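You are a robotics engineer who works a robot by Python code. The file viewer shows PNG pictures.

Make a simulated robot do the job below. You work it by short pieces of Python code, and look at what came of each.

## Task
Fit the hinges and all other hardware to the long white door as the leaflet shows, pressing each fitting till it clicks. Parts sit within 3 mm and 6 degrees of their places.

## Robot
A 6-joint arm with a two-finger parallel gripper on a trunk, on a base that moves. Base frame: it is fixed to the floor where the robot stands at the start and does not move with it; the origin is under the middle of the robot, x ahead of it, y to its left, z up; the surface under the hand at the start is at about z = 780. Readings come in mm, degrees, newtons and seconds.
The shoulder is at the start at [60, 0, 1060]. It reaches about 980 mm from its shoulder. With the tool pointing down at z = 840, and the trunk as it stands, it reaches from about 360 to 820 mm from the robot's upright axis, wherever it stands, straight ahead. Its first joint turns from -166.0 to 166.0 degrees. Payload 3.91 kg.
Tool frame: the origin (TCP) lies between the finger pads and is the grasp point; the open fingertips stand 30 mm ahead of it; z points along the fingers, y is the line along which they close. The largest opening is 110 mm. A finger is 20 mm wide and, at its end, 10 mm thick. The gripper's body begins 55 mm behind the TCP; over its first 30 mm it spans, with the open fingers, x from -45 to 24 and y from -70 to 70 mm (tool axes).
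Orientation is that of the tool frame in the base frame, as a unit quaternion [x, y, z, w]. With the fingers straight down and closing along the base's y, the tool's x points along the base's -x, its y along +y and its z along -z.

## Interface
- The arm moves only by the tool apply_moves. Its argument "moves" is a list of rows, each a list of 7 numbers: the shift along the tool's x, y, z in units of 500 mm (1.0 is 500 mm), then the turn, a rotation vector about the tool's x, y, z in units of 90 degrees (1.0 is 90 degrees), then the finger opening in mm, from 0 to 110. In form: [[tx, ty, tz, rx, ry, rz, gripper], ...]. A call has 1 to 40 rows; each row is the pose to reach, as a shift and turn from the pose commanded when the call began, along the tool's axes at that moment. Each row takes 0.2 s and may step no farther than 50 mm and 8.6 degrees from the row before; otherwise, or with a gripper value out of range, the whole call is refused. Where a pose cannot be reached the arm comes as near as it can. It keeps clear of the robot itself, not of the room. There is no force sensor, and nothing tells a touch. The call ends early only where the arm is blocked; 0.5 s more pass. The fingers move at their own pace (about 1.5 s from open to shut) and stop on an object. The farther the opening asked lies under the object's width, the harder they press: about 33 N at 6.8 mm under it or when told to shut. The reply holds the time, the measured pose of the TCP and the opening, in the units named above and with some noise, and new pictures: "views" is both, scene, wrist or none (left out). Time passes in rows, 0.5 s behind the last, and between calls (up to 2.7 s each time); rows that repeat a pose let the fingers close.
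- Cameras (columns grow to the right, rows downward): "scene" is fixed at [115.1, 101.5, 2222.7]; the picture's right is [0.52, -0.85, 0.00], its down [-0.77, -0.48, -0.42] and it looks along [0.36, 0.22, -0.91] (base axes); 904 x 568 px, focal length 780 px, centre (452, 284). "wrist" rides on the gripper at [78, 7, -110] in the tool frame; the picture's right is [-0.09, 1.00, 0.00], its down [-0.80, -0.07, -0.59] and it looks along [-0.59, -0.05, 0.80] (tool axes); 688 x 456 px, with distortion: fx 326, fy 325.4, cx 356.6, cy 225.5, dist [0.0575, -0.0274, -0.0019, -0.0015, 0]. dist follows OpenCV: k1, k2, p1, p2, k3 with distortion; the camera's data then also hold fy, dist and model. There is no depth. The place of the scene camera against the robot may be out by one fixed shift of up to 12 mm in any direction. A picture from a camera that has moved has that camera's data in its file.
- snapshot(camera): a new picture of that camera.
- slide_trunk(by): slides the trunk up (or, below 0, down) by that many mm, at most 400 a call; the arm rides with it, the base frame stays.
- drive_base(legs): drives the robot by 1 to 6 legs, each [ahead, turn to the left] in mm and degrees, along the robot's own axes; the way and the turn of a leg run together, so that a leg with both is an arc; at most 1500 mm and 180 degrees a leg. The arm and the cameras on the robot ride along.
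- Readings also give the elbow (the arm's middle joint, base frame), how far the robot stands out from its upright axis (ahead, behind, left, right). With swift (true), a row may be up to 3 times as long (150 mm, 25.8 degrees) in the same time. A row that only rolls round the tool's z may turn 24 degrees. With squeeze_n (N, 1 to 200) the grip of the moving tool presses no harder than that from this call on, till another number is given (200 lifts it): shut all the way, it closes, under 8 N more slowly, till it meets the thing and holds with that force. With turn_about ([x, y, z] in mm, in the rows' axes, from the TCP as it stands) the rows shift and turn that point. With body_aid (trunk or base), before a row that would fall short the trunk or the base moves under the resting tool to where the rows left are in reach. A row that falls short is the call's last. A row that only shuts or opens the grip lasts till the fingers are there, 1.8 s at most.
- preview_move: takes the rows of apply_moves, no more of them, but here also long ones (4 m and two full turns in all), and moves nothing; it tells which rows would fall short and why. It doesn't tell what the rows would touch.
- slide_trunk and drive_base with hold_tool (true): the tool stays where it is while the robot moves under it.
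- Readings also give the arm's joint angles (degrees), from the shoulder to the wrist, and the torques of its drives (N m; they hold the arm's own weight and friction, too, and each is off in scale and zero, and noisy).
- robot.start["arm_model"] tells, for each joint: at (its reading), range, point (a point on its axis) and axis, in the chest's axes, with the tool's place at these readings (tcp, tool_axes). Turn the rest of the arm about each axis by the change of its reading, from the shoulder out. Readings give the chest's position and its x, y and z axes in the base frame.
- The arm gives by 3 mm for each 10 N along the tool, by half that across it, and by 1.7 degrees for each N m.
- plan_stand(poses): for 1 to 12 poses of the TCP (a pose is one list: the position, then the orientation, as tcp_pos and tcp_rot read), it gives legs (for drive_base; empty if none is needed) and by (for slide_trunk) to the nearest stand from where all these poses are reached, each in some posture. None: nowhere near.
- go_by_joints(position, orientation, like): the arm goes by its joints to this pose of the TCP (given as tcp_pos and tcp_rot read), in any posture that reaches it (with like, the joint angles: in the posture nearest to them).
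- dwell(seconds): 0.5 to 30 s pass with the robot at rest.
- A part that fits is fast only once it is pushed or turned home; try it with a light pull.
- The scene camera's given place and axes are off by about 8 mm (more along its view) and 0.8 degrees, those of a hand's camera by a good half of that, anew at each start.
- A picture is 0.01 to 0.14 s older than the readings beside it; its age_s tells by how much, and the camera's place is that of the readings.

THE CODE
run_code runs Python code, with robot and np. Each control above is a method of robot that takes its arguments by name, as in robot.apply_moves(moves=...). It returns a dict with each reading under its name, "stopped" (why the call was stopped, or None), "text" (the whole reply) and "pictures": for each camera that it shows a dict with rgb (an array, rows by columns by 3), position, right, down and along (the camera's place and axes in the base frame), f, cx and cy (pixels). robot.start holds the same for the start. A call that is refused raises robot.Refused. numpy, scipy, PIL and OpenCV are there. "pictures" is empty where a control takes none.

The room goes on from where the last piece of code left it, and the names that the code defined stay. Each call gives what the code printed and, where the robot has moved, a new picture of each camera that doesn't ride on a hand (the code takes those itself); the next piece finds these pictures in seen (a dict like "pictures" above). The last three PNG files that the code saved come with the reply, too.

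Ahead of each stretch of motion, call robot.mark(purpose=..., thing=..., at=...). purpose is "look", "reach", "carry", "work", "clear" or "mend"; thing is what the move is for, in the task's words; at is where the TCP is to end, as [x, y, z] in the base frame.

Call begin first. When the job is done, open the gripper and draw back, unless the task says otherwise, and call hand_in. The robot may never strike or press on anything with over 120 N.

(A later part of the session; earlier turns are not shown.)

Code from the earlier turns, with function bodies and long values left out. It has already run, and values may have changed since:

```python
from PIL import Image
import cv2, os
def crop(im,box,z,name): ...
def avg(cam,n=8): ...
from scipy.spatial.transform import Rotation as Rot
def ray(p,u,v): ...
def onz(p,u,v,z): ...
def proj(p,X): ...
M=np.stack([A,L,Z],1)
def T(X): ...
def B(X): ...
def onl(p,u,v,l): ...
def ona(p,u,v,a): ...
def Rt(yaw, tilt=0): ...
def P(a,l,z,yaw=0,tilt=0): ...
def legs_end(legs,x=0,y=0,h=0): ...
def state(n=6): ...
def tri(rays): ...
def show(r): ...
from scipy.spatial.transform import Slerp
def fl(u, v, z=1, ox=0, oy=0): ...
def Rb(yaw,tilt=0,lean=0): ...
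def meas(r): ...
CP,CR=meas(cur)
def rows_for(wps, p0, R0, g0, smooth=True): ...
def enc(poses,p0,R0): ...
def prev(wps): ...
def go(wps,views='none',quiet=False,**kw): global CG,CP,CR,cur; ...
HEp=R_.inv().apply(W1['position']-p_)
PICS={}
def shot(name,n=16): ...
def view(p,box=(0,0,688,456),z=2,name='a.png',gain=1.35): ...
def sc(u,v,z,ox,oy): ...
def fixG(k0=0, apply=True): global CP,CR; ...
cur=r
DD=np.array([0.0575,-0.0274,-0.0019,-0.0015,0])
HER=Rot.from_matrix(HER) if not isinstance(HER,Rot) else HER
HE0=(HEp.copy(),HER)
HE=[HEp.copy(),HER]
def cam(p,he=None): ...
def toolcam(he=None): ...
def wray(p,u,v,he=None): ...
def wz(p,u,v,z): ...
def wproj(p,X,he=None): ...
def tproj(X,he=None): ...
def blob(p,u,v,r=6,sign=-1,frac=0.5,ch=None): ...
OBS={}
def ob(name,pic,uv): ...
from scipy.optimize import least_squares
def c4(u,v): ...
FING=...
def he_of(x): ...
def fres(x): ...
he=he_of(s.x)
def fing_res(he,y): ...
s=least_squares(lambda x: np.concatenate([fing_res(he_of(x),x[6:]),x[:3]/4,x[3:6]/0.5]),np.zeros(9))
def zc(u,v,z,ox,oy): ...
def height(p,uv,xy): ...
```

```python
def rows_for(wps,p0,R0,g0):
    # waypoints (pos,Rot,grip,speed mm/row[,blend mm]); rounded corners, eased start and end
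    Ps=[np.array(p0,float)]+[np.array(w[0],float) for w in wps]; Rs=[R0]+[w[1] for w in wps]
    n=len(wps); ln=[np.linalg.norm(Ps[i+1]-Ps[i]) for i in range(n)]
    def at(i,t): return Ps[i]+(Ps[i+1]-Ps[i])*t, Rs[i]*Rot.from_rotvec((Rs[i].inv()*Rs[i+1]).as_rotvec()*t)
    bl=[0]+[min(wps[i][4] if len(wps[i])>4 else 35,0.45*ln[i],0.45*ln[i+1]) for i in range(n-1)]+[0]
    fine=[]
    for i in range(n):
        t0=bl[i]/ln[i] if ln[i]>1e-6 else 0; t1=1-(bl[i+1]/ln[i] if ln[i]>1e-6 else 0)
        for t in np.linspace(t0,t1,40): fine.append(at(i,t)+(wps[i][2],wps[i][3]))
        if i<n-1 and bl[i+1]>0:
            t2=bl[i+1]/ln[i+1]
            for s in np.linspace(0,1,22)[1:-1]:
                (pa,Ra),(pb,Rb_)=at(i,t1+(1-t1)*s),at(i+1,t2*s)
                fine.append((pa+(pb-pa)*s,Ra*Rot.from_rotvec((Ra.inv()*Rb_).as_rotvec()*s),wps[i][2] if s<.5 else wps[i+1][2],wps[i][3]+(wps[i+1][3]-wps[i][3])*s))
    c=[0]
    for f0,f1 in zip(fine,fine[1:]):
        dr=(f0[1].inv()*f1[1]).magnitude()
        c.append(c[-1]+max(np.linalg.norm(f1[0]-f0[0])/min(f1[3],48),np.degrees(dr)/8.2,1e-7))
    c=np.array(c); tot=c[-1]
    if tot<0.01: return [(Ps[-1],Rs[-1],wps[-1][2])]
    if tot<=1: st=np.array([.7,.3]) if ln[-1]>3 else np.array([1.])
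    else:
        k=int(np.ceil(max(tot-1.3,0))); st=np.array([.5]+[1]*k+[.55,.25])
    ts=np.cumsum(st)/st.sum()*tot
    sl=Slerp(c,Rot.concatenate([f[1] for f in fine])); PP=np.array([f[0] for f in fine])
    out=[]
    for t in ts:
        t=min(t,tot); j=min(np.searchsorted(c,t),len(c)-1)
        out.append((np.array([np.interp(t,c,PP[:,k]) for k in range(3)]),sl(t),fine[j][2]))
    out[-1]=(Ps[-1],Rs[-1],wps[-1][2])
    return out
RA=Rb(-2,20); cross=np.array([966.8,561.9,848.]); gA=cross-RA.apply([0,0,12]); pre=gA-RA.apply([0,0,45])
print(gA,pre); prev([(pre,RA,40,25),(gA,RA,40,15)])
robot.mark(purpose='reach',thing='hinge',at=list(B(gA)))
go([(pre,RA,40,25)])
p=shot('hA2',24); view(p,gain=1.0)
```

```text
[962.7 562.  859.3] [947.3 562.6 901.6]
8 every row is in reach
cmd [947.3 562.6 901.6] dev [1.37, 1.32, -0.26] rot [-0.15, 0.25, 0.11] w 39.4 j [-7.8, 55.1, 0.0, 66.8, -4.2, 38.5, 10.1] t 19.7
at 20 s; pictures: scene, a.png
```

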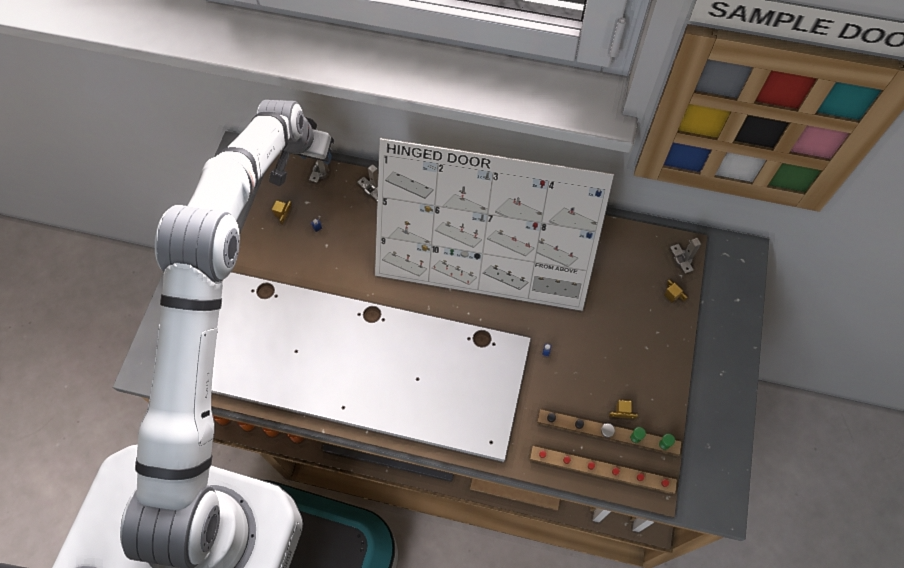

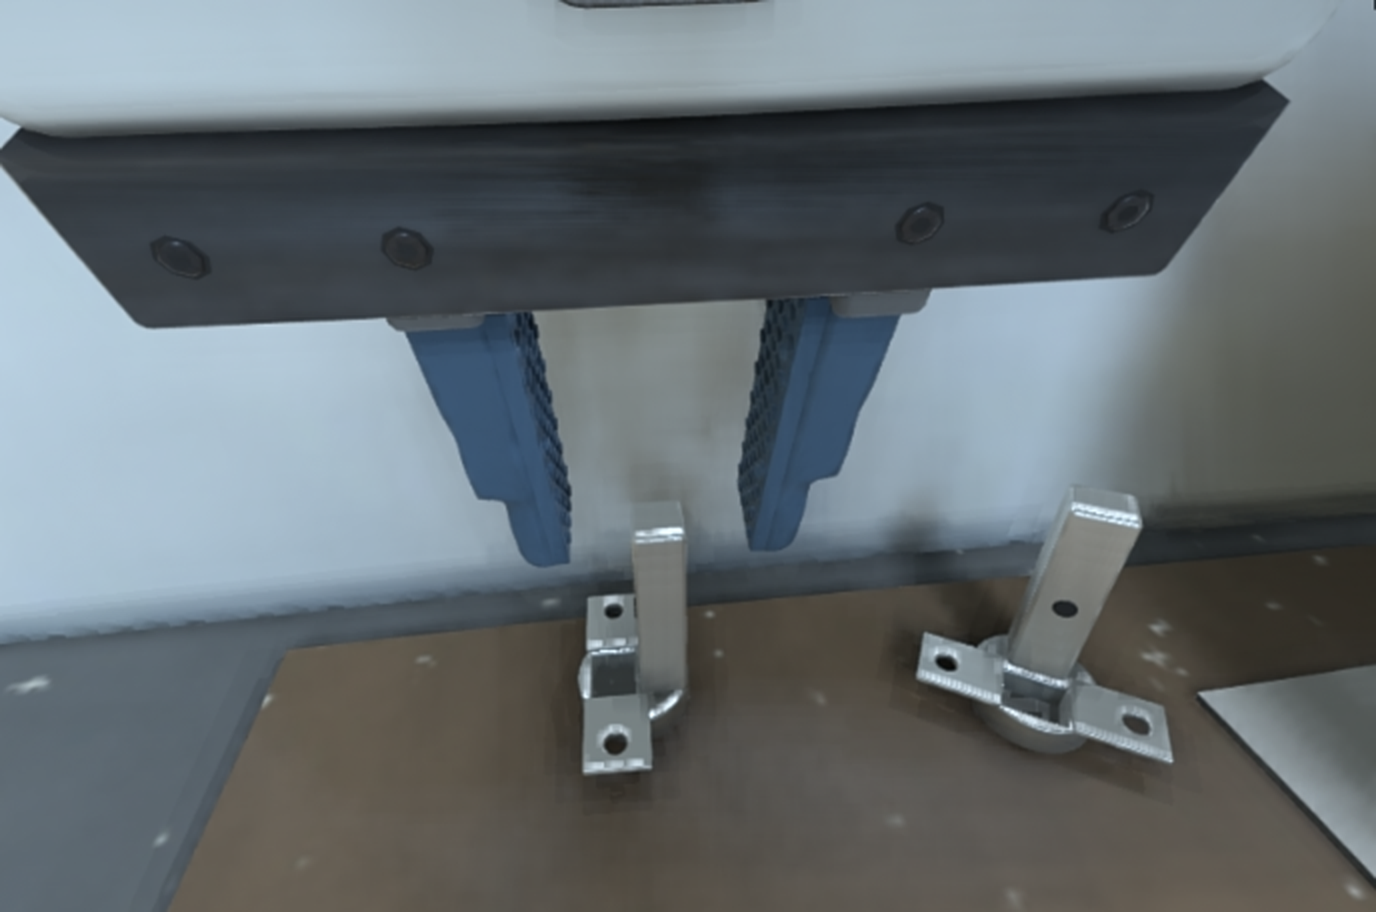

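```python
ob('A_near','hA2',blob('hA2',307.3,371,9)); ob('A_far','hA2',blob('hA2',306.5,305,6))
ob('B_l','hA2',blob('hA2',473,331,7)); ob('B_r','hA2',blob('hA2',568,361.5,9))
ob('B_dot','hA2',blob('hA2',532.5,304,9)); ob('B_dot','hA1',blob('hA1',469,288.5,6))
ob('sp1','hA2',blob('hA2',448,410,7,1)); ob('sp2','hA2',blob('hA2',506,448,6,1))
ob('sp4','hA1',blob('hA1',348.8,305.8,4,1)); ob('sp4','hA2',blob('hA2',354.5,306.5,4,1))
ob('sp5','hA1',blob('hA1',353.8,318.7,4,1)); ob('sp5','hA2',blob('hA2',358.5,326.3,4,1))
ob('sp6','hA1',blob('hA1',244,330,6,1)); ob('sp6','hA2',blob('hA2',212.5,330,7,1))
ob('sp7','hA1',blob('hA1',154.5,399.5,5,1)); ob('sp7','hA2',blob('hA2',80,419,6,1))
ob('sp8','hA1',blob('hA1',566,372,6,1)); ob('sp8','hA2',blob('hA2',677,445,7,1))
PT={}
def BA(loose={'w1':(3,0.3)},verbose=True,skip=()):
    names=[k for k,o in OBS.items() if len(o)>1 and k not in skip]
    pics=sorted({pc for k in names for pc in OBS[k]})
    X0=np.array([tri([wray(pc,*uv) for pc,uv in OBS[k].items()])[0] for k in names])
    idx={pc:[(i,OBS[k][pc]) for i,k in enumerate(names) if pc in OBS[k]] for pc in pics}
    def res(x):
        he=he_of(x); out=[fing_res(he,x[6:9]),x[:3]/4,x[3:6]/0.5]
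        X=x[9+6*len(pics):].reshape(-1,3)
        for j,pc in enumerate(pics):
            d=x[9+6*j:15+6*j]; t,R=PICS[pc]['meas']; sp,sr=loose.get(pc,(0.25,0.08))
            q={'meas':(t+d[:3],Rot.from_rotvec(d[3:],degrees=True)*R)}
            ii=[i for i,_ in idx[pc]]; uv=np.array([u for _,u in idx[pc]])
            out+= [((wproj(q,X[ii],he)-uv)/0.35).ravel(),d[:3]/sp,d[3:]/sr]
        return np.concatenate(out)
    x0=np.concatenate([HX,np.zeros(6*len(pics)),X0.ravel()])
    s=least_squares(res,x0,loss='soft_l1',f_scale=2)
    J=s.jac; sd=np.sqrt(np.diag(np.linalg.pinv(J.T@J)))
    HX[:]=s.x[:9]; HE[:]=he_of(s.x); X=s.x[9+6*len(pics):].reshape(-1,3)
    for k,x in zip(names,X): PT[k]=x
    if verbose:
        print('he',np.round(HX,2).tolist(),'sd',np.round(sd[:6],2).tolist(),'cost',round(s.cost,1),len(s.fun)-len(s.x))
        for j,pc in enumerate(pics): print(' ',pc,np.round(s.x[9+6*j:15+6*j],2).tolist())
        for k,x in zip(names,X): print(' ',k,x,[round(float(np.linalg.norm(wproj(pc,x)[0]-uv)),1) for pc,uv in OBS[k].items()])
HX=s.x.copy()
BA()
view('hA2',(275,240,365,395),8,'a.png',1.0); view('hA2',(450,235,595,390),8,'b.png',1.0)
```

```text
he [0.66, -3.4, 6.21, -0.37, 0.03, -0.55, -0.53, 0.75, -0.26] sd [0.75, 0.69, 1.53, 0.21, 0.24, 0.15] cost 10.6 39
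  hA1 [0.18, 0.2, 0.03, 0.06, -0.05, 0.06]
  hA2 [-0.16, -0.19, -0.03, -0.03, 0.03, -0.04]
  w1 [-2.37, -1.88, -0.93, -0.15, 0.15, 0.05]
  A_near [948.5 578.2 802.7] [2.8, 0.7, 0.6]
  A_far [998.  576.8 802.4] [0.7, 0.5]
  B_l [965.3 474.6 801.1] [2.7, 0.9, 0.8]
  B_r [940.2 432.3 800.4] [2.7, 0.9, 0.9]
  sp1 [927.5 504.1 787.8] [2.7, 0.8, 0.8]
  sp2 [907.2 483.2 787.3] [2.6, 0.9, 1.0]
  sp3 [896.7 578.  785.2] [3.3, 0.8]
  B_dot [959.6 449.1 828.1] [0.8, 0.8]
  sp4 [1004.2  542.2  789.8] [0.8, 0.6]
  sp5 [986.4 542.1 789.8] [0.8, 0.6]
  sp6 [996.5 643.  790.4] [0.7, 0.5]
  sp7 [950.5 707.6 781.1] [0.7, 0.5]
  sp8 [899.3 401.1 787.5] [1.1, 1.2]
at 20 s; pictures: a.png, b.png
```

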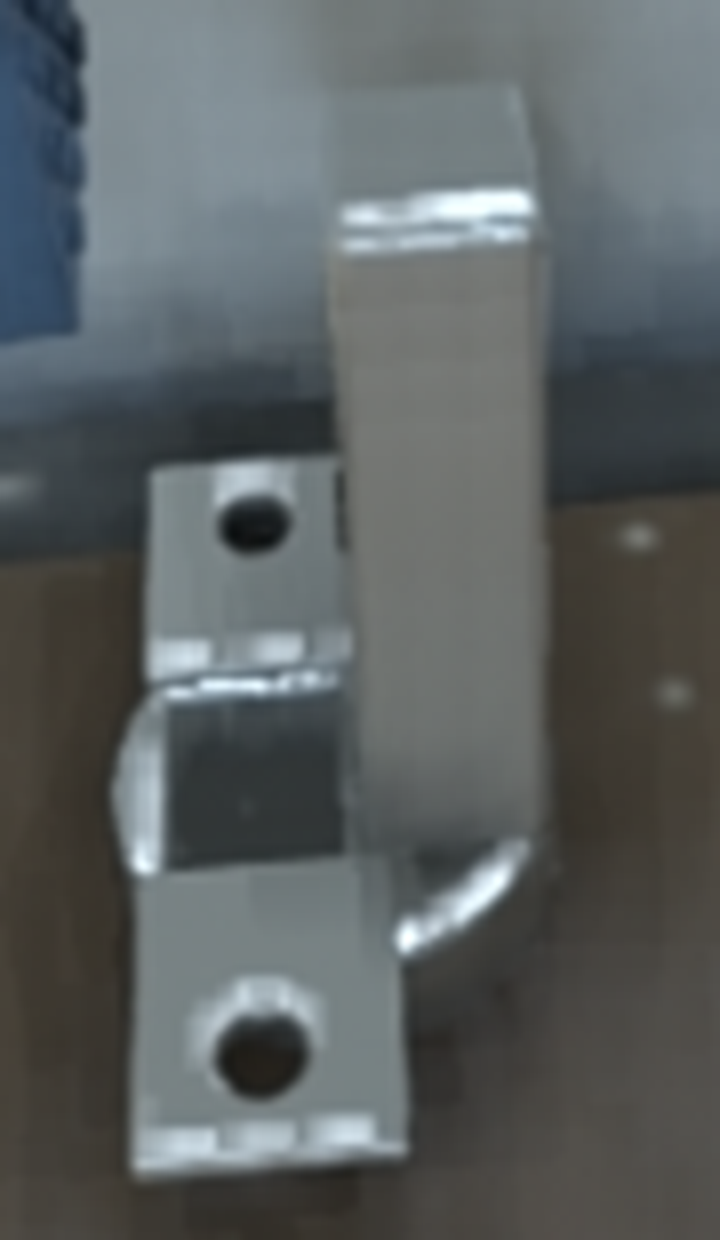

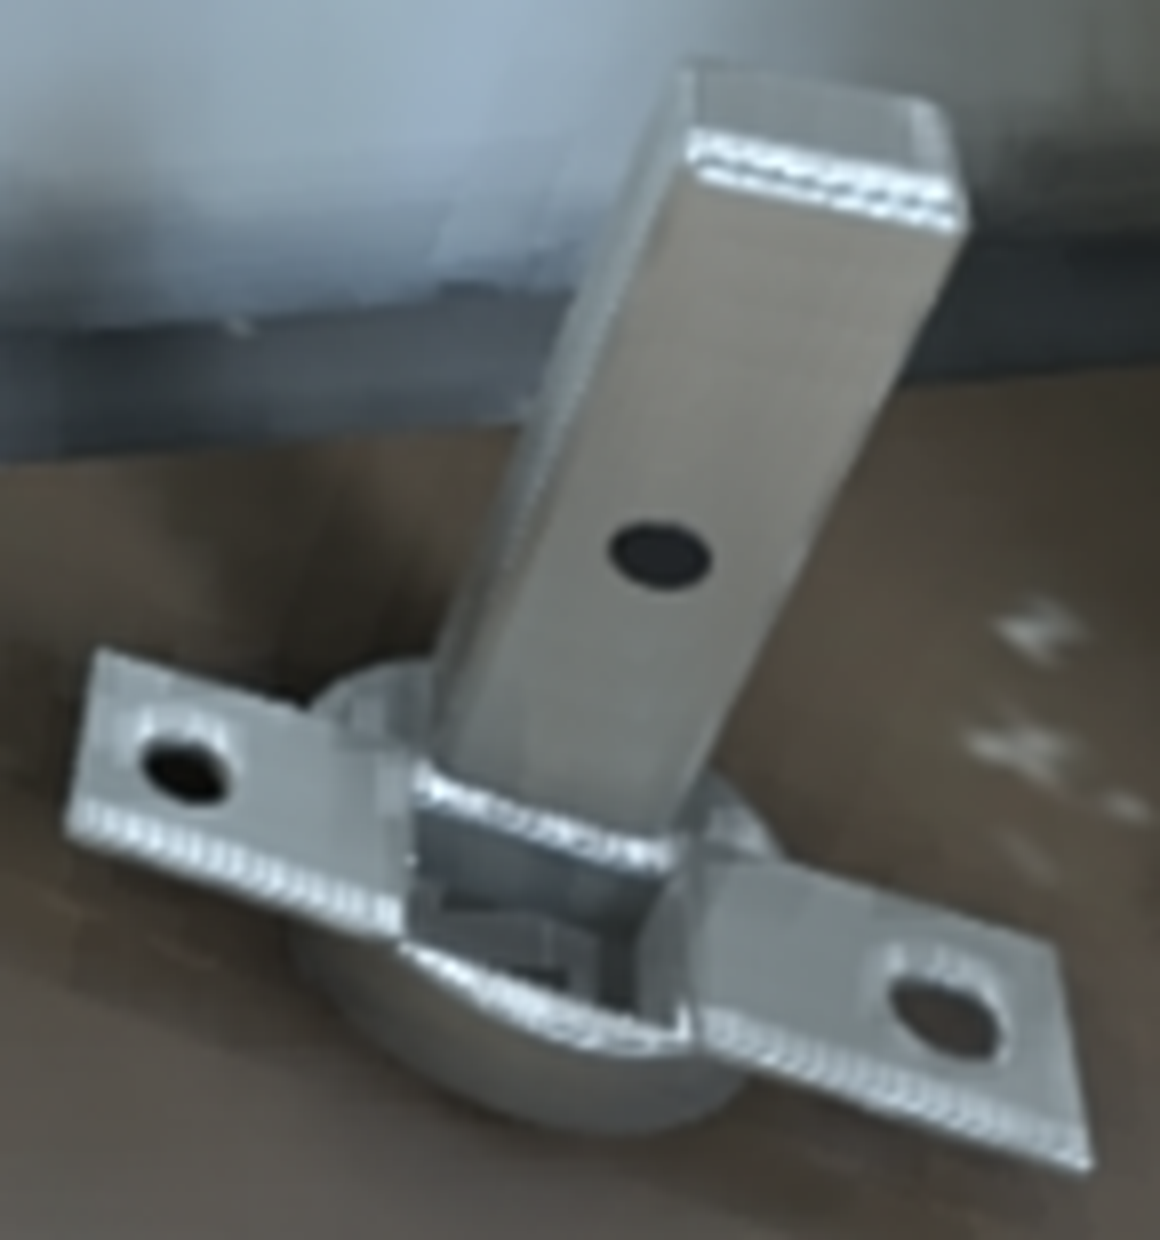

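```python
zf=803
c1=wz('hA2',*zc(545,840,8,275,240),zf); c2=wz('hA2',*zc(362,856,8,275,240),zf)
t1=height('hA2',zc(547,238,8,275,240),c1); print(c1,c2,t1)
tp=np.array([wz('hA2',*zc(u,v,8,275,240),t1[2]) for u,v in ((547,238),(330,250),(335,97),(520,85))]); print(tp,tp.mean(0))
n=wz('hA2',*OBS['A_near']['hA2'],zf); f=wz('hA2',*OBS['A_far']['hA2'],zf); yw=np.degrees(np.arctan2((f-n)[1],(f-n)[0])); print(n,f,(n+f)/2,yw)
def dev(): return meas(cur)[0]-CP
RA=Rb(yw,20); mid=(n+f)/2
cross=np.array([mid[0]-0.5,tp.mean(0)[1],t1[2]-17]); gA=cross-RA.apply([0,0,12]); print(gA)
g=gA-dev()
robot.mark(purpose='reach',thing='hinge',at=list(B(gA)))
go([(g,RA,30,15)])
p=shot('hA3',16)
def grip(w,**kw): return go([(CP,CR,w,10)],**kw)
print(tproj([0,0,12]),wproj('hA3',cross))
view(p,(220,150,480,456),4,'a.png',1.0)
```

```text
[963.6 556.6 803. ] [963.9 570.4 803. ] [963.5 555.9 862.2]
[[963.5 555.9 862.2]
 [964.2 569.6 862.2]
 [979.9 568.2 862.2]
 [979.5 555.6 862.2]] [971.8 562.3 862.2]
[948.6 578.5 803. ] [997.7 577.1 803. ] [973.1 577.8 803. ] -1.5802164347592504
[968.5 562.4 856.5]
cmd [967.1 561.1 856.8] dev [0.81, 1.5, -1.77] rot [-0.21, 0.26, 0.03] w 29.9 j [-7.6, 61.9, 0.0, 60.6, -3.8, 38.0, 9.1] t 21.1
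[[327.6 238. ]] [[327.7 234.2]]
at 21 s; pictures: scene, a.png
```

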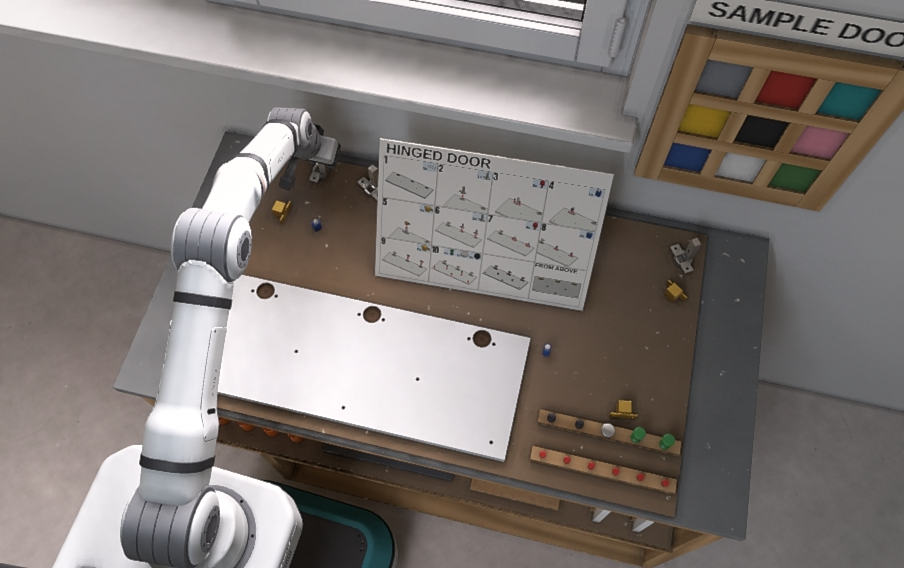

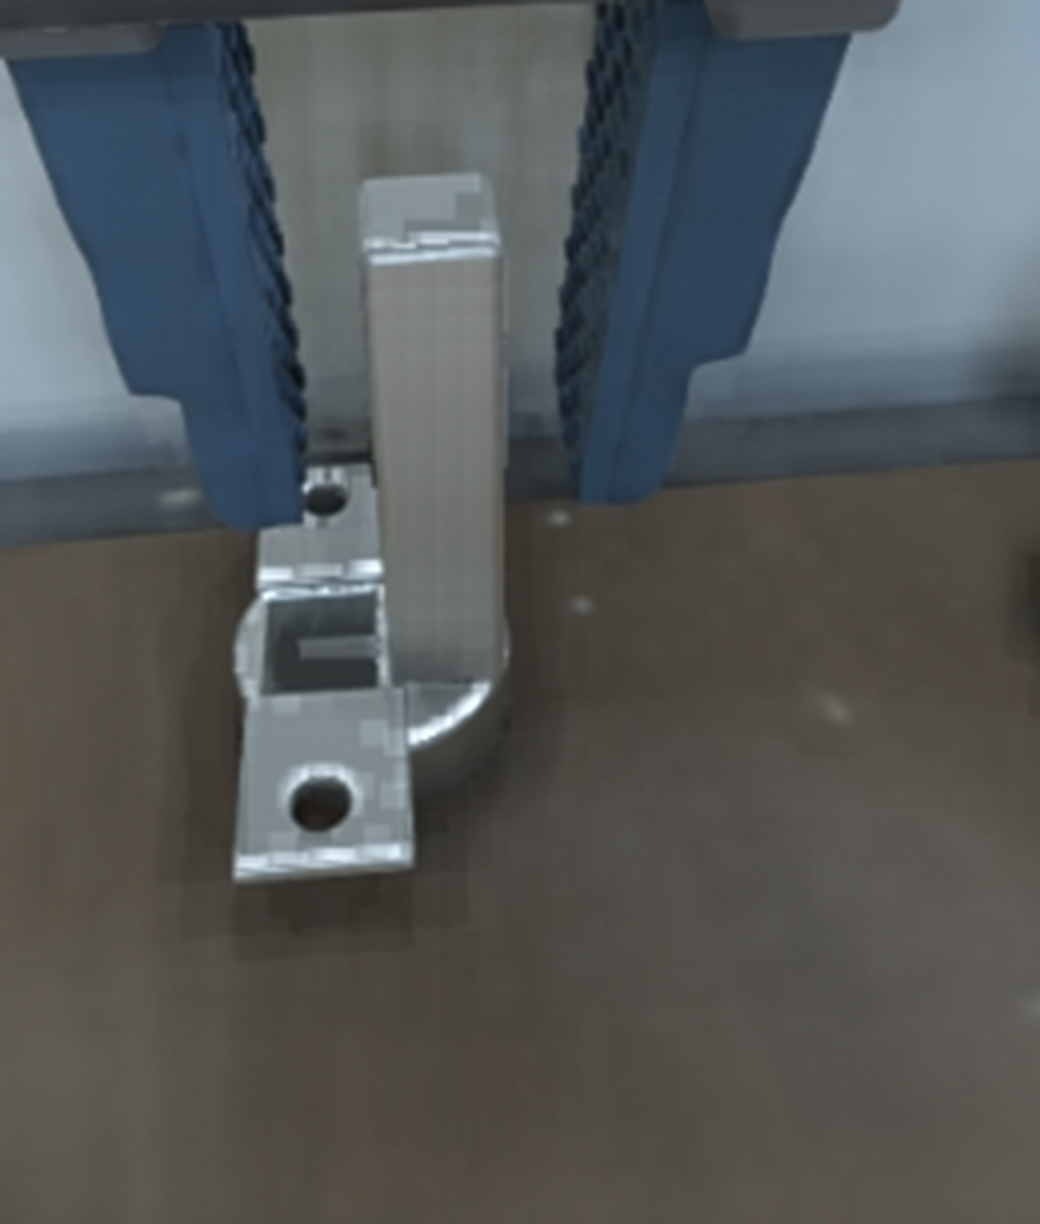

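```python
def track(pic,names,rad={},sg={}):
    for k in names:
        uv=wproj(pic,PT[k])[0]
        sign=1 if k.startswith('sp') else -1
        b=blob(pic,*uv,rad.get(k,7),sign); ob(k,pic,b); print(k,np.round(b-uv,1),end='; ')
    print()
track('hA3',['A_near','sp4','sp5','sp6','B_l','B_dot','sp1'],{'A_near':10,'B_l':9,'B_dot':11,'sp4':5,'sp5':5})
ob('A_far','hA3',blob('hA3',*zc(325,498,4,220,150),6))
grip(0)
p=shot('hA4',24); view(p,(220,150,480,456),4,'a.png',1.0)
track('hA4',['sp5','sp6','B_l','B_dot','sp1'],{'A_near':10,'B_l':9,'B_dot':11,'sp4':5,'sp5':5})
BA()
```

```text
A_near [0.4 1.8]; sp4 [0.1 1.6]; sp5 [0.2 1.7]; sp6 [1.3 1.5]; B_l [-0.1  1.9]; B_dot [-0.3  2.1]; sp1 [-0.5  2. ]; 
cmd [967.1 561.1 856.8] dev [1.37, 2.26, 0.73] rot [-0.21, 0.26, 0.03] w 13.3 j [-7.6, 61.9, 0.0, 60.5, -3.8, 38.2, 9.1] t 21.9
sp5 [-0.9 -1.1]; sp6 [-0.8 -1.2]; B_l [-0.6 -1.3]; B_dot [-0.  -1.6]; sp1 [-1.4 -1. ]; 
he [0.57, -3.66, 6.12, -0.45, 0.06, -0.59, -0.53, 0.75, -0.29] sd [0.65, 0.52, 1.51, 0.16, 0.19, 0.13] cost 24.9 65
  hA1 [0.16, 0.21, 0.06, 0.06, -0.05, 0.06]
  hA2 [-0.16, -0.1, -0.08, -0.02, 0.03, -0.05]
  hA3 [0.17, 0.15, 0.92, 0.0, -0.03, 0.02]
  hA4 [-0.16, -0.26, -0.73, -0.01, 0.03, 0.0]
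  w1 [-2.04, -2.04, -1.16, -0.19, 0.14, 0.05]
  A_near [948.6 578.4 802.5] [3.1, 0.6, 0.5, 1.8]
  A_far [995.9 577.4 804.4] [0.9, 0.6, 1.5]
  B_l [965.3 474.8 801.1] [2.8, 0.8, 0.7, 1.8, 1.5]
  B_r [940.3 432.5 800.3] [2.8, 0.9, 0.8]
  sp1 [927.6 504.3 787.5] [2.9, 0.8, 0.6, 1.7, 1.4]
  sp2 [907.2 483.4 787.2] [2.8, 0.9, 0.9]
  sp3 [896.7 578.1 785.1] [3.4, 0.9]
  B_dot [959.1 449.8 828.6] [0.8, 0.9, 2.1, 1.6]
  sp4 [1004.6  542.3  789.2] [0.7, 0.5, 1.4]
  sp5 [986.6 542.2 789.4] [0.7, 0.5, 1.6, 1.4]
  sp6 [997.4 643.5 789.4] [0.7, 0.5, 1.8, 1.6]
  sp7 [950.5 707.9 781.1] [0.7, 0.4]
  sp8 [899.4 401.3 787.4] [1.1, 1.1]
at 22 s; pictures: scene, a.png
```

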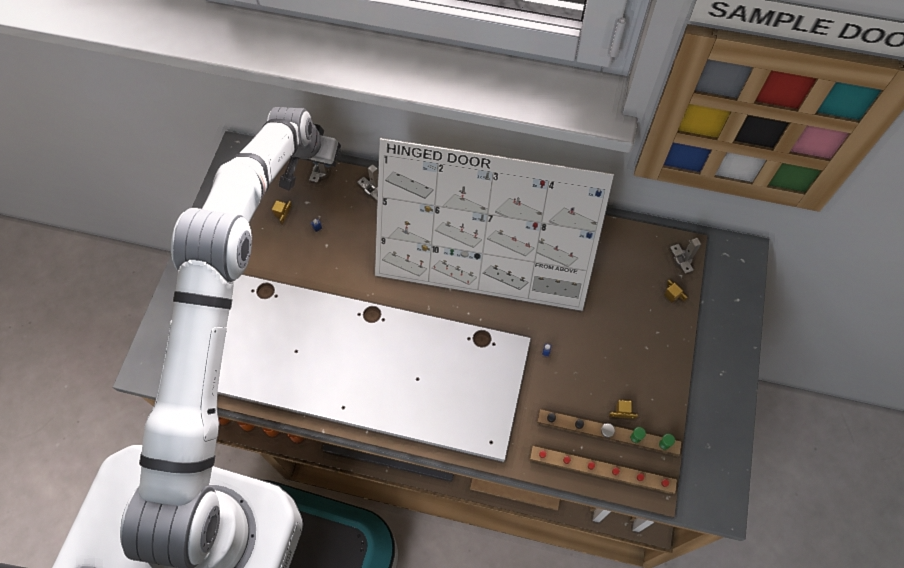

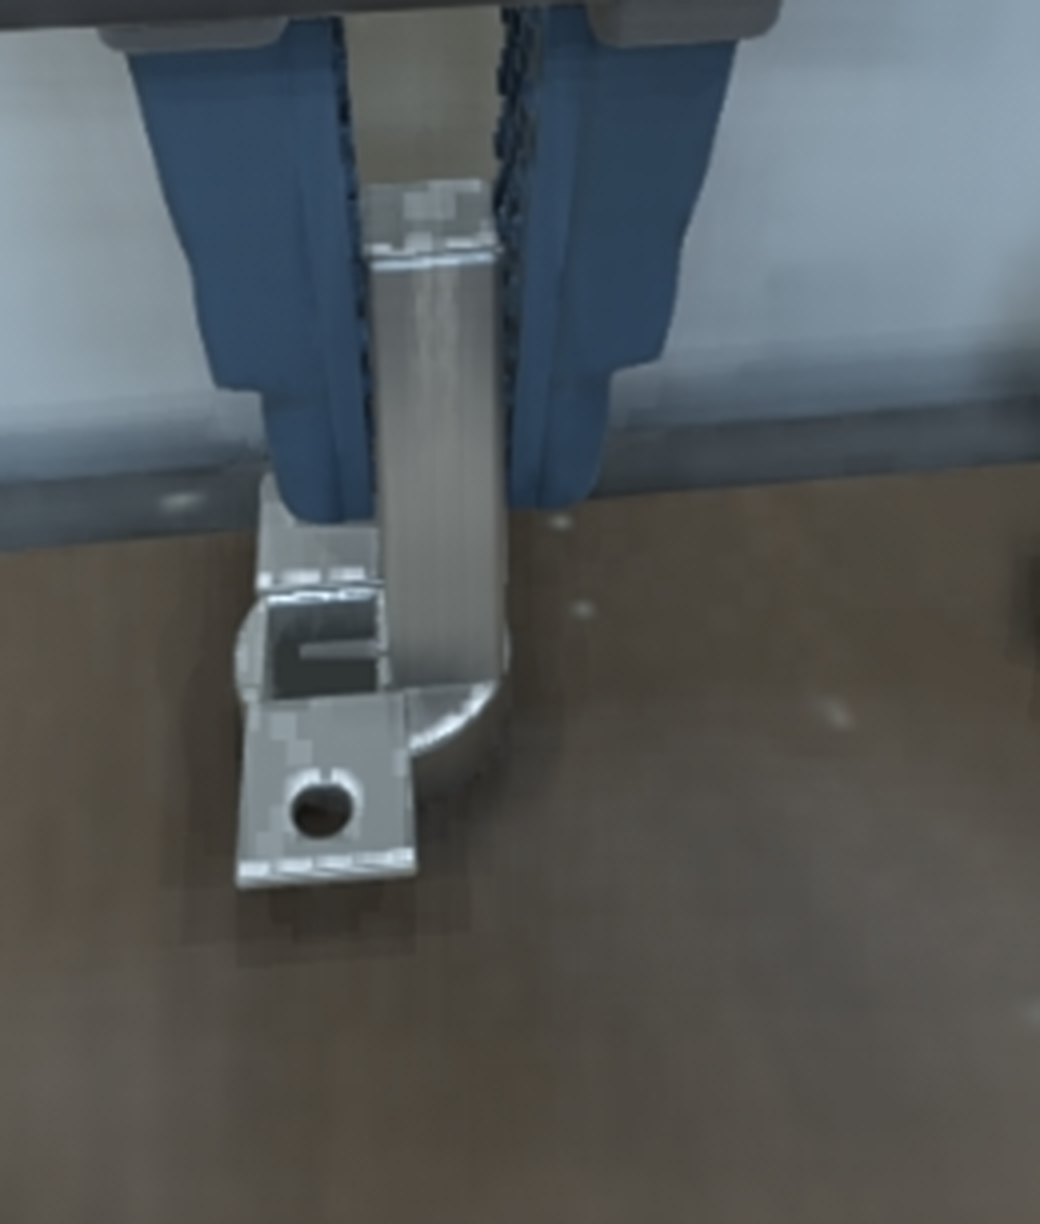

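```python
def campose(p):
    Rc=Rot.from_matrix(M.T@np.stack([p['right'],p['down'],p['along']],1)); R=Rc*HE0[1].inv()
    return T(p['position'])-R.apply(HE0[0]),R
for k in ('hA1','hA2','hA3','hA4'):
    p=PICS[k]; t,R=campose(p); print(k,np.round(t-p['cmd'][0],2).tolist(),np.round((R*p['cmd'][1].inv()).as_rotvec(degrees=True),3).tolist(),np.round(p['meas'][0]-p['cmd'][0],2).tolist())
cur=robot.dwell(seconds=0.5); print(dev(),cur['joint angles'],cur['chest position'],cur['elbow'])
p=shot('hA5',24); t,R=campose(p); print(np.round(t-p['cmd'][0],2).tolist(),np.round((R*p['cmd'][1].inv()).as_rotvec(degrees=True),3).tolist())
for k in ['sp5','sp6','B_l','B_dot','sp1']:
    print(k,np.round(blob('hA5',*OBS[k]['hA4'],{'B_l':9,'B_dot':11,'sp5':5}.get(k,7),1 if k[0]=='s' else -1)-OBS[k]['hA4'],2).tolist())
```

```text
hA1 [1.63, 0.51, -0.54] [-0.086, 0.099, -0.132] [0.53, 1.05, -0.4]
hA2 [0.35, 1.22, 0.58] [-0.056, 0.136, -0.212] [1.37, 1.32, -0.26]
hA3 [0.1, 0.8, -0.4] [-0.112, 0.336, -0.171] [0.81, 1.5, -1.77]
hA4 [0.67, 1.29, 0.39] [-0.062, 0.388, -0.116] [1.37, 2.26, 0.73]
[1.4 2.3 0.7] [-7.6, 61.9, 0.0, 60.5, -3.8, 38.2, 9.1] [-26.9, 524.2, 1060.6] [373.4, 687.3, 1213.7]
[0.67, 1.28, 0.39] [-0.064, 0.387, -0.122]
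sp5 [0.03, -0.02]
sp6 [0.11, -0.02]
B_l [0.01, 0.0]
B_dot [0.01, 0.0]
sp1 [0.02, 0.01]
at 22 s; pictures: scene
```

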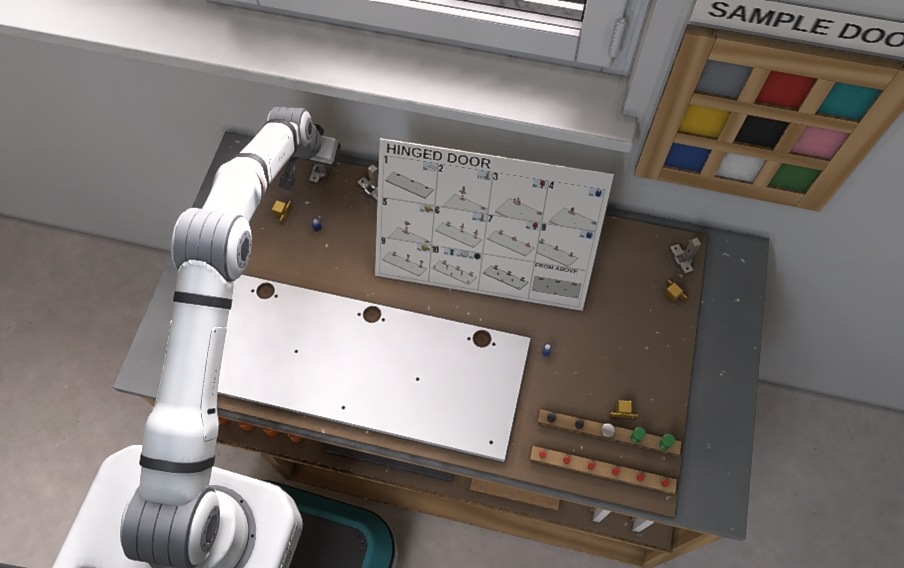

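```python
for k,p in PICS.items(): p['meas']=campose(p)
def shot(name,n=16):
    p=avg('wrist',n); p['cmd']=(CP.copy(),CR); p['meas']=campose(p); p['w']=cur['gripper_width']; PICS[name]=p
    p['flip']=np.ascontiguousarray(p['rgb'][::-1,::-1]); return p
def now():
    return campose(robot.snapshot(camera='wrist')['pictures']['wrist'])
def dev(): return now()[0]-CP
del OBS['A_far']['hA3']
BA()
```

```text
he [0.09, -3.05, 5.31, -0.25, 0.28, -0.51, -0.55, 0.76, -0.79] sd [0.62, 0.52, 1.54, 0.16, 0.17, 0.13] cost 15.0 63
  hA1 [-0.01, 0.23, 0.15, 0.08, -0.02, 0.01]
  hA2 [0.07, -0.33, -0.53, -0.08, 0.01, 0.01]
  hA3 [0.06, 0.24, 0.25, 0.01, -0.01, 0.01]
  hA4 [-0.11, -0.16, 0.01, -0.0, 0.01, -0.01]
  w1 [-0.37, 0.03, -1.36, 0.01, 0.1, -0.03]
  A_near [946.3 577.9 805.4] [1.2, 0.6, 1.2, 0.8]
  A_far [995.9 576.2 804.2] [0.7, 1.0]
  B_l [962.5 475.3 803.7] [1.4, 0.6, 0.7, 0.7, 0.6]
  B_r [937.3 433.6 803.2] [1.5, 0.4, 0.4]
  sp1 [925.3 504.7 790.5] [1.1, 0.7, 0.6, 0.7, 0.7]
  sp2 [904.9 484.1 790.3] [0.9, 0.6, 0.7]
  sp3 [895.  577.8 788.3] [1.5, 0.7]
  B_dot [956.7 450.1 830.5] [0.4, 0.4, 0.7, 0.6]
  sp4 [1003.   541.5  790.5] [0.7, 0.9, 0.6]
  sp5 [984.8 541.6 791. ] [0.6, 1.0, 0.6, 0.3]
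  sp6 [995.3 642.  791.7] [0.8, 1.5, 0.8, 0.3]
  sp7 [949.  705.8 784. ] [0.9, 1.7]
  sp8 [896.2 403.9 791.6] [0.6, 0.4]
at 22 s; pictures: none, as the robot has not moved
```

```python
for k,(u,v,r) in {'c1':(280,705,26),'c1L':(228,722,7),'c1R':(326,709,7),'c2':(685,651,22),'c2L':(643,666,6),'c2R':(729,655,6),'c3':(1058,608,24),'c3L':(1022,622,6),'c3R':(1105,613,6),'h2':(967,843,8)}.items():
    ob(k,'w1',blob('w1',u/2-.25,v/2-.25,r)); print(k,wz('w1',*OBS[k]['w1'],808))
def Rz(y): return Rot.from_euler('z',y,degrees=True)
# part in hand: pose of the part in the tool frame
def hold(pos,R,pose=None):
    global HP,HR
    t,Rt_=pose or now(); HP=Rt_.inv().apply(np.array(pos)-t); HR=Rt_.inv()*R
def tool_for(pos,R):
    Rt_=R*HR.inv(); return np.array(pos,float)-Rt_.apply(HP),Rt_
n=wz('hA2',*OBS['A_near']['hA2'],805); f=wz('hA2',*OBS['A_far']['hA2'],805); print(n,f)
n4=wz('hA4',*blob('hA4',*zc(322,810,4,220,150),10),805); print(n4)
hold((n+f)/2+(n4-n),Rz(-91.6)); print(HP)
c1m=(wz('w1',*OBS['c1L']['w1'],808)+wz('w1',*OBS['c1R']['w1'],808))/2
ph,Rh=tool_for(c1m+[0,0,62],Rz(0)); print(ph,(Rh*Rb(90,20).inv()).as_rotvec(degrees=True))
wps=[(CP+[-3,0,30],CR,0,14,12),(CP+[-70,0,80],CR,0,35),(ph+[25,0,15],Rh,0,40,20),(ph,Rh,0,20)]
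prev(wps)
```

```text
c1 [671.2 589.6 808. ]
c1L [665.6 614.2 808. ]
c1R [665.8 564.8 808. ]
c2 [671.7 368.8 808. ]
c2L [666.1 393.3 808. ]
c2R [666.4 344.2 808. ]
c3 [672.3 148.9 808. ]
c3L [666.8 173.3 808. ]
c3R [666.8 124.6 808. ]
h2 [565.  248.8 808. ]
[946.9 578.5 805. ] [995.8 576.8 805. ]
[946.8 578.  805. ]
[14.7 14.9 50.1]
[680.5 586.5 922.2] [-0.4 -0.1 -0.1]
18 every row is in reach
at 22 s; pictures: scene
```

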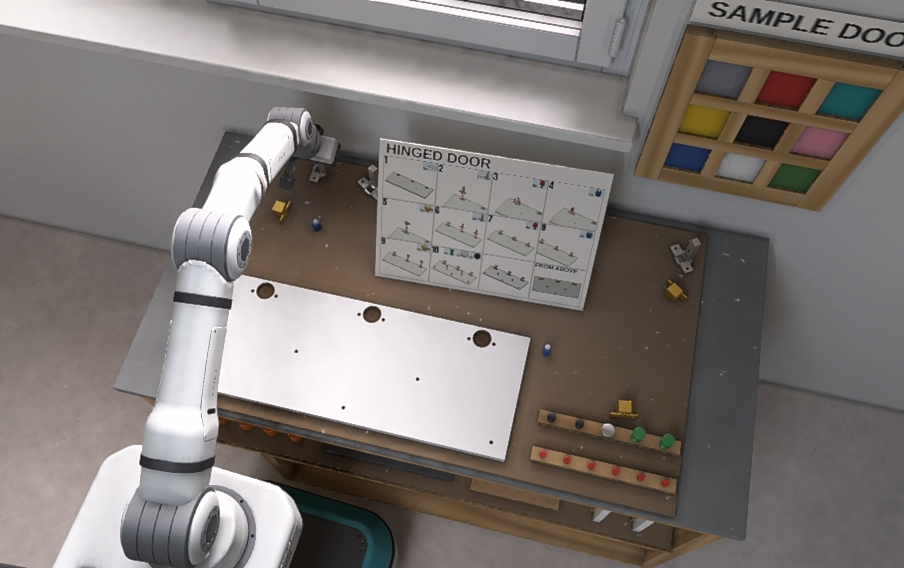

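```python
robot.mark(purpose='carry',thing='hinge',at=list(B(tool_for(c1m+[0,0,2],Rz(0))[0])))
go(wps)
p=shot('cA1',24); view(p,gain=1.0); print(p['meas'][0]-CP)
```

```text
cmd [680.5 586.5 922.2] dev [1.5, 0.11, -0.05] rot [-0.22, 0.16, 0.25] w 13.3 j [-4.5, 29.9, 0.0, 113.2, 30.7, 40.6, -112.4] t 26.3
[1.  3.8 0.1]
at 26 s; pictures: scene, a.png
```

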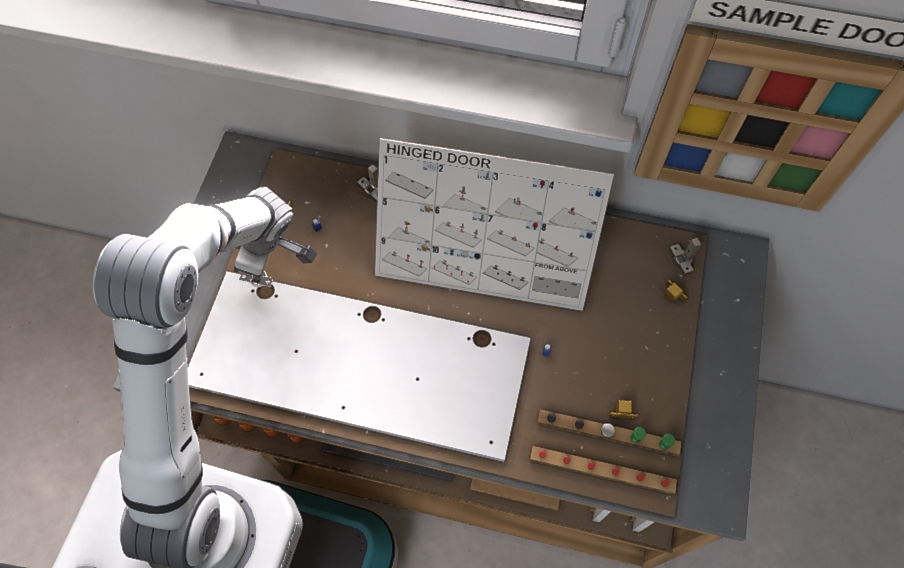

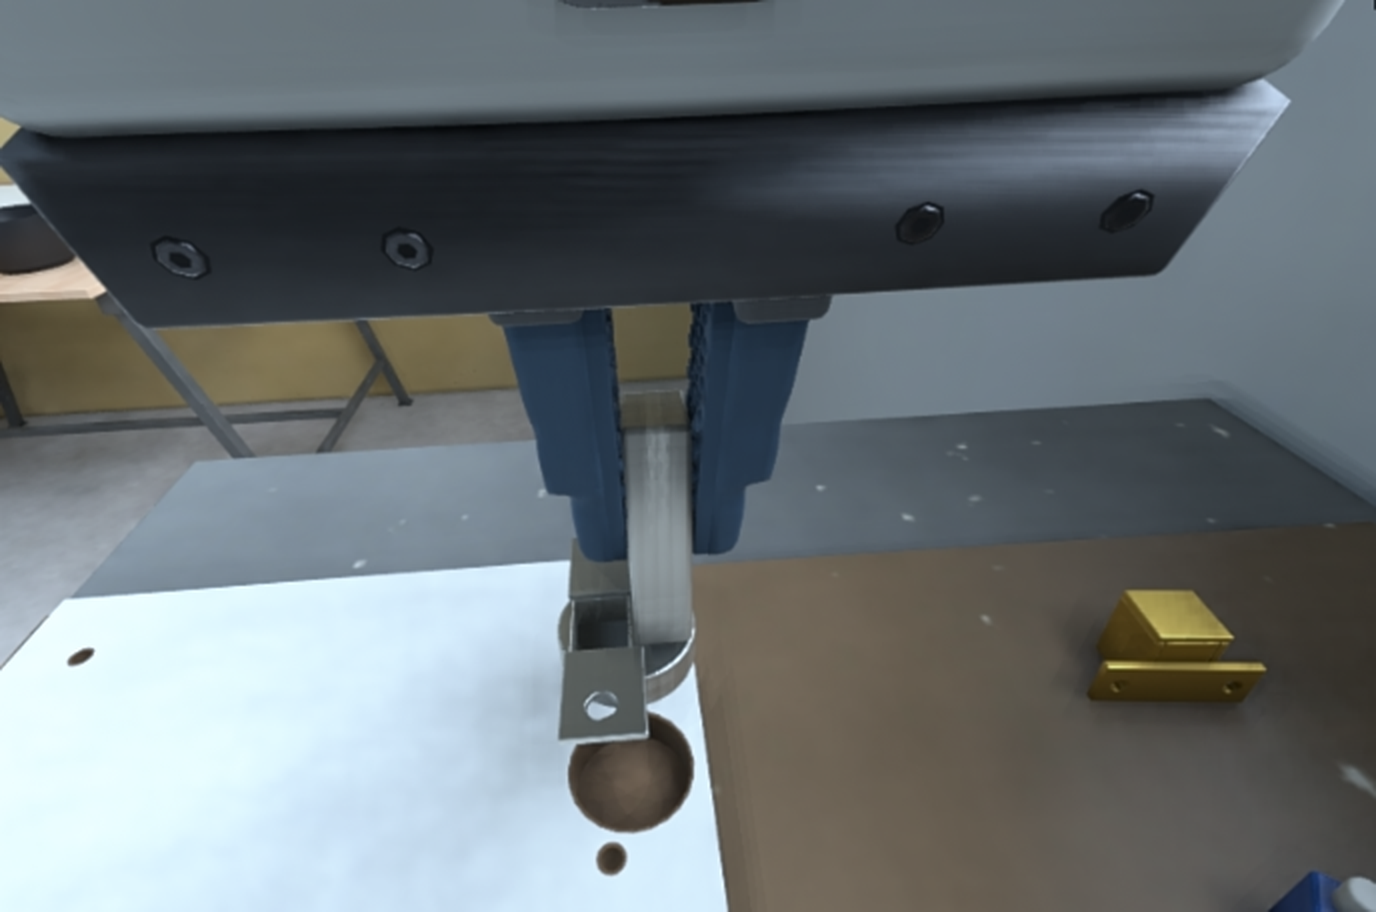

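```python
from scipy.ndimage import map_coordinates, gaussian_filter
HE0=(np.array([78.,7,-110]),HE0[1])
for k,p in PICS.items(): p['meas']=campose(p)
def gray(pic,ch=None):
    im=PICS[pic]['flip'].astype(float)
    return im.mean(2) if ch is None else im@np.array(ch,float)
def samp(g,uv): return map_coordinates(g,[uv[:,1],uv[:,0]],order=3,mode='nearest')
def circ(pic,c,r,span=2.0,sign=1,angs=None,ch=None,fixr=False,it=3,ret=False):
    # circle in a level plane; sign=+1: brighter outside
    g=gray(pic,ch); c=np.array(c,float); angs=np.radians(np.arange(0,360,6) if angs is None else np.array(angs,float))
    for k in range(it):
        E=[];Wt=[]; ts=np.linspace(-span,span,61)
        for a in angs:
            d=np.array([np.cos(a),np.sin(a),0]); X=c+np.outer(r+ts,d); v=samp(g,wproj(pic,X))*sign
            dv=np.gradient(gaussian_filter(v,2)); j=np.argmax(dv[3:-3])+3
            w=np.clip(dv-0.5*dv[j],0,None); lo=j
            while lo>0 and w[lo-1]>0: lo-=1
            hi=j
            while hi<60 and w[hi+1]>0: hi+=1
            if dv[j]<=0: continue
            t=(w[lo:hi+1]@ts[lo:hi+1])/w[lo:hi+1].sum(); E.append(c+(r+t)*d); Wt.append(dv[j])
        E=np.array(E); Wt=np.sqrt(np.clip(np.array(Wt)/np.median(Wt),0,1))
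        s=least_squares(lambda x:Wt*(np.linalg.norm(E[:,:2]-x[:2],axis=1)-(r if fixr else x[2])),[c[0],c[1],r],loss='cauchy',f_scale=0.15)
        c=np.array([s.x[0],s.x[1],c[2]]); r=r if fixr else s.x[2]; span=max(span*0.7,1.0)
    return c,r,float(np.median(np.abs(s.fun)))
BA(verbose=False)
zd=808
for k in ('c1','c2','c3'):
    c,r,e=circ('w1',wz('w1',*OBS[k]['w1'],zd),18,4); print(k,c,round(r,2),round(e,2)); ob(k,'w1',wproj('w1',c)[0])
c,r,e=circ('cA1',wz('cA1',315,386,zd),18,3,angs=np.arange(150,400,5)); print(c,r,e); ob('c1','cA1',wproj('cA1',c)[0])
c,r,e=circ('cA1',wz('cA1',305.5,429,zd),3.7,1.5); print(c,r,e); ob('c1R','cA1',wproj('cA1',c)[0])
ob('h3','cA1',blob('cA1',40,328,10))
ob('sp3','cA1',blob('cA1',677,387,10,1))
ob('sp7','cA1',blob('cA1',605,260,5,1)); print(wproj('cA1',PT['sp7']),OBS['sp7']['cA1'],wproj('cA1',PT['sp3']),OBS['sp3']['cA1'])
del OBS['sp3']['cA1']
for u,v in ((454,258),(487,249),(481,223),(410,243.5),(492.5,309),(499,284)):
    b=blob('cA1',u,v,4,1); X=wz('cA1',*b,785); print(b,X,wproj('w1',X),wproj('hA1',X))
view('w1',(0,140,344,456),4,'a.png',1.3); view('cA1',(260,180,380,456),5,'b.png',1.0)
```

```text
c1 [669.8 589.3 808. ] 18.33 0.05
c2 [670.4 369.2 808. ] 18.27 0.05
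c3 [670.9 150.  808. ] 18.26 0.07
[669.3 590.  808. ] 18.422364436211073 0.0510983539500085
[663.4 565.7 808. ] 3.9274121213286914 0.02617036349967403
[[608.6 258.4]] [605.  259.8] [[685.4 391.6]] [678.9 389.1]
[453.2 258.2] [806.2 718.3 785. ] [[ 69.9 266. ]] [[ 61.3 686.3]]
[486.8 248.8] [843.8 729.  785. ] [[ 71.1 243.7]] [[ 48.  606.3]]
[480.6 222.9] [858.6 774.6 785. ] [[ 40.4 238.6]] [[-29.3 581. ]]
[409.6 243.4] [771.5 746.2 785. ] [[ 36.9 292.2]] [[507.3 -37.9]]
[492.4 308.9] [812.4 653.8 785. ] [[122.  256.7]] [[205.8 662.9]]
[498.2 283.4] [831.  681.1 785. ] [[104.7 247.6]] [[146.6 620.5]]
at 26 s; pictures: a.png, b.png
```

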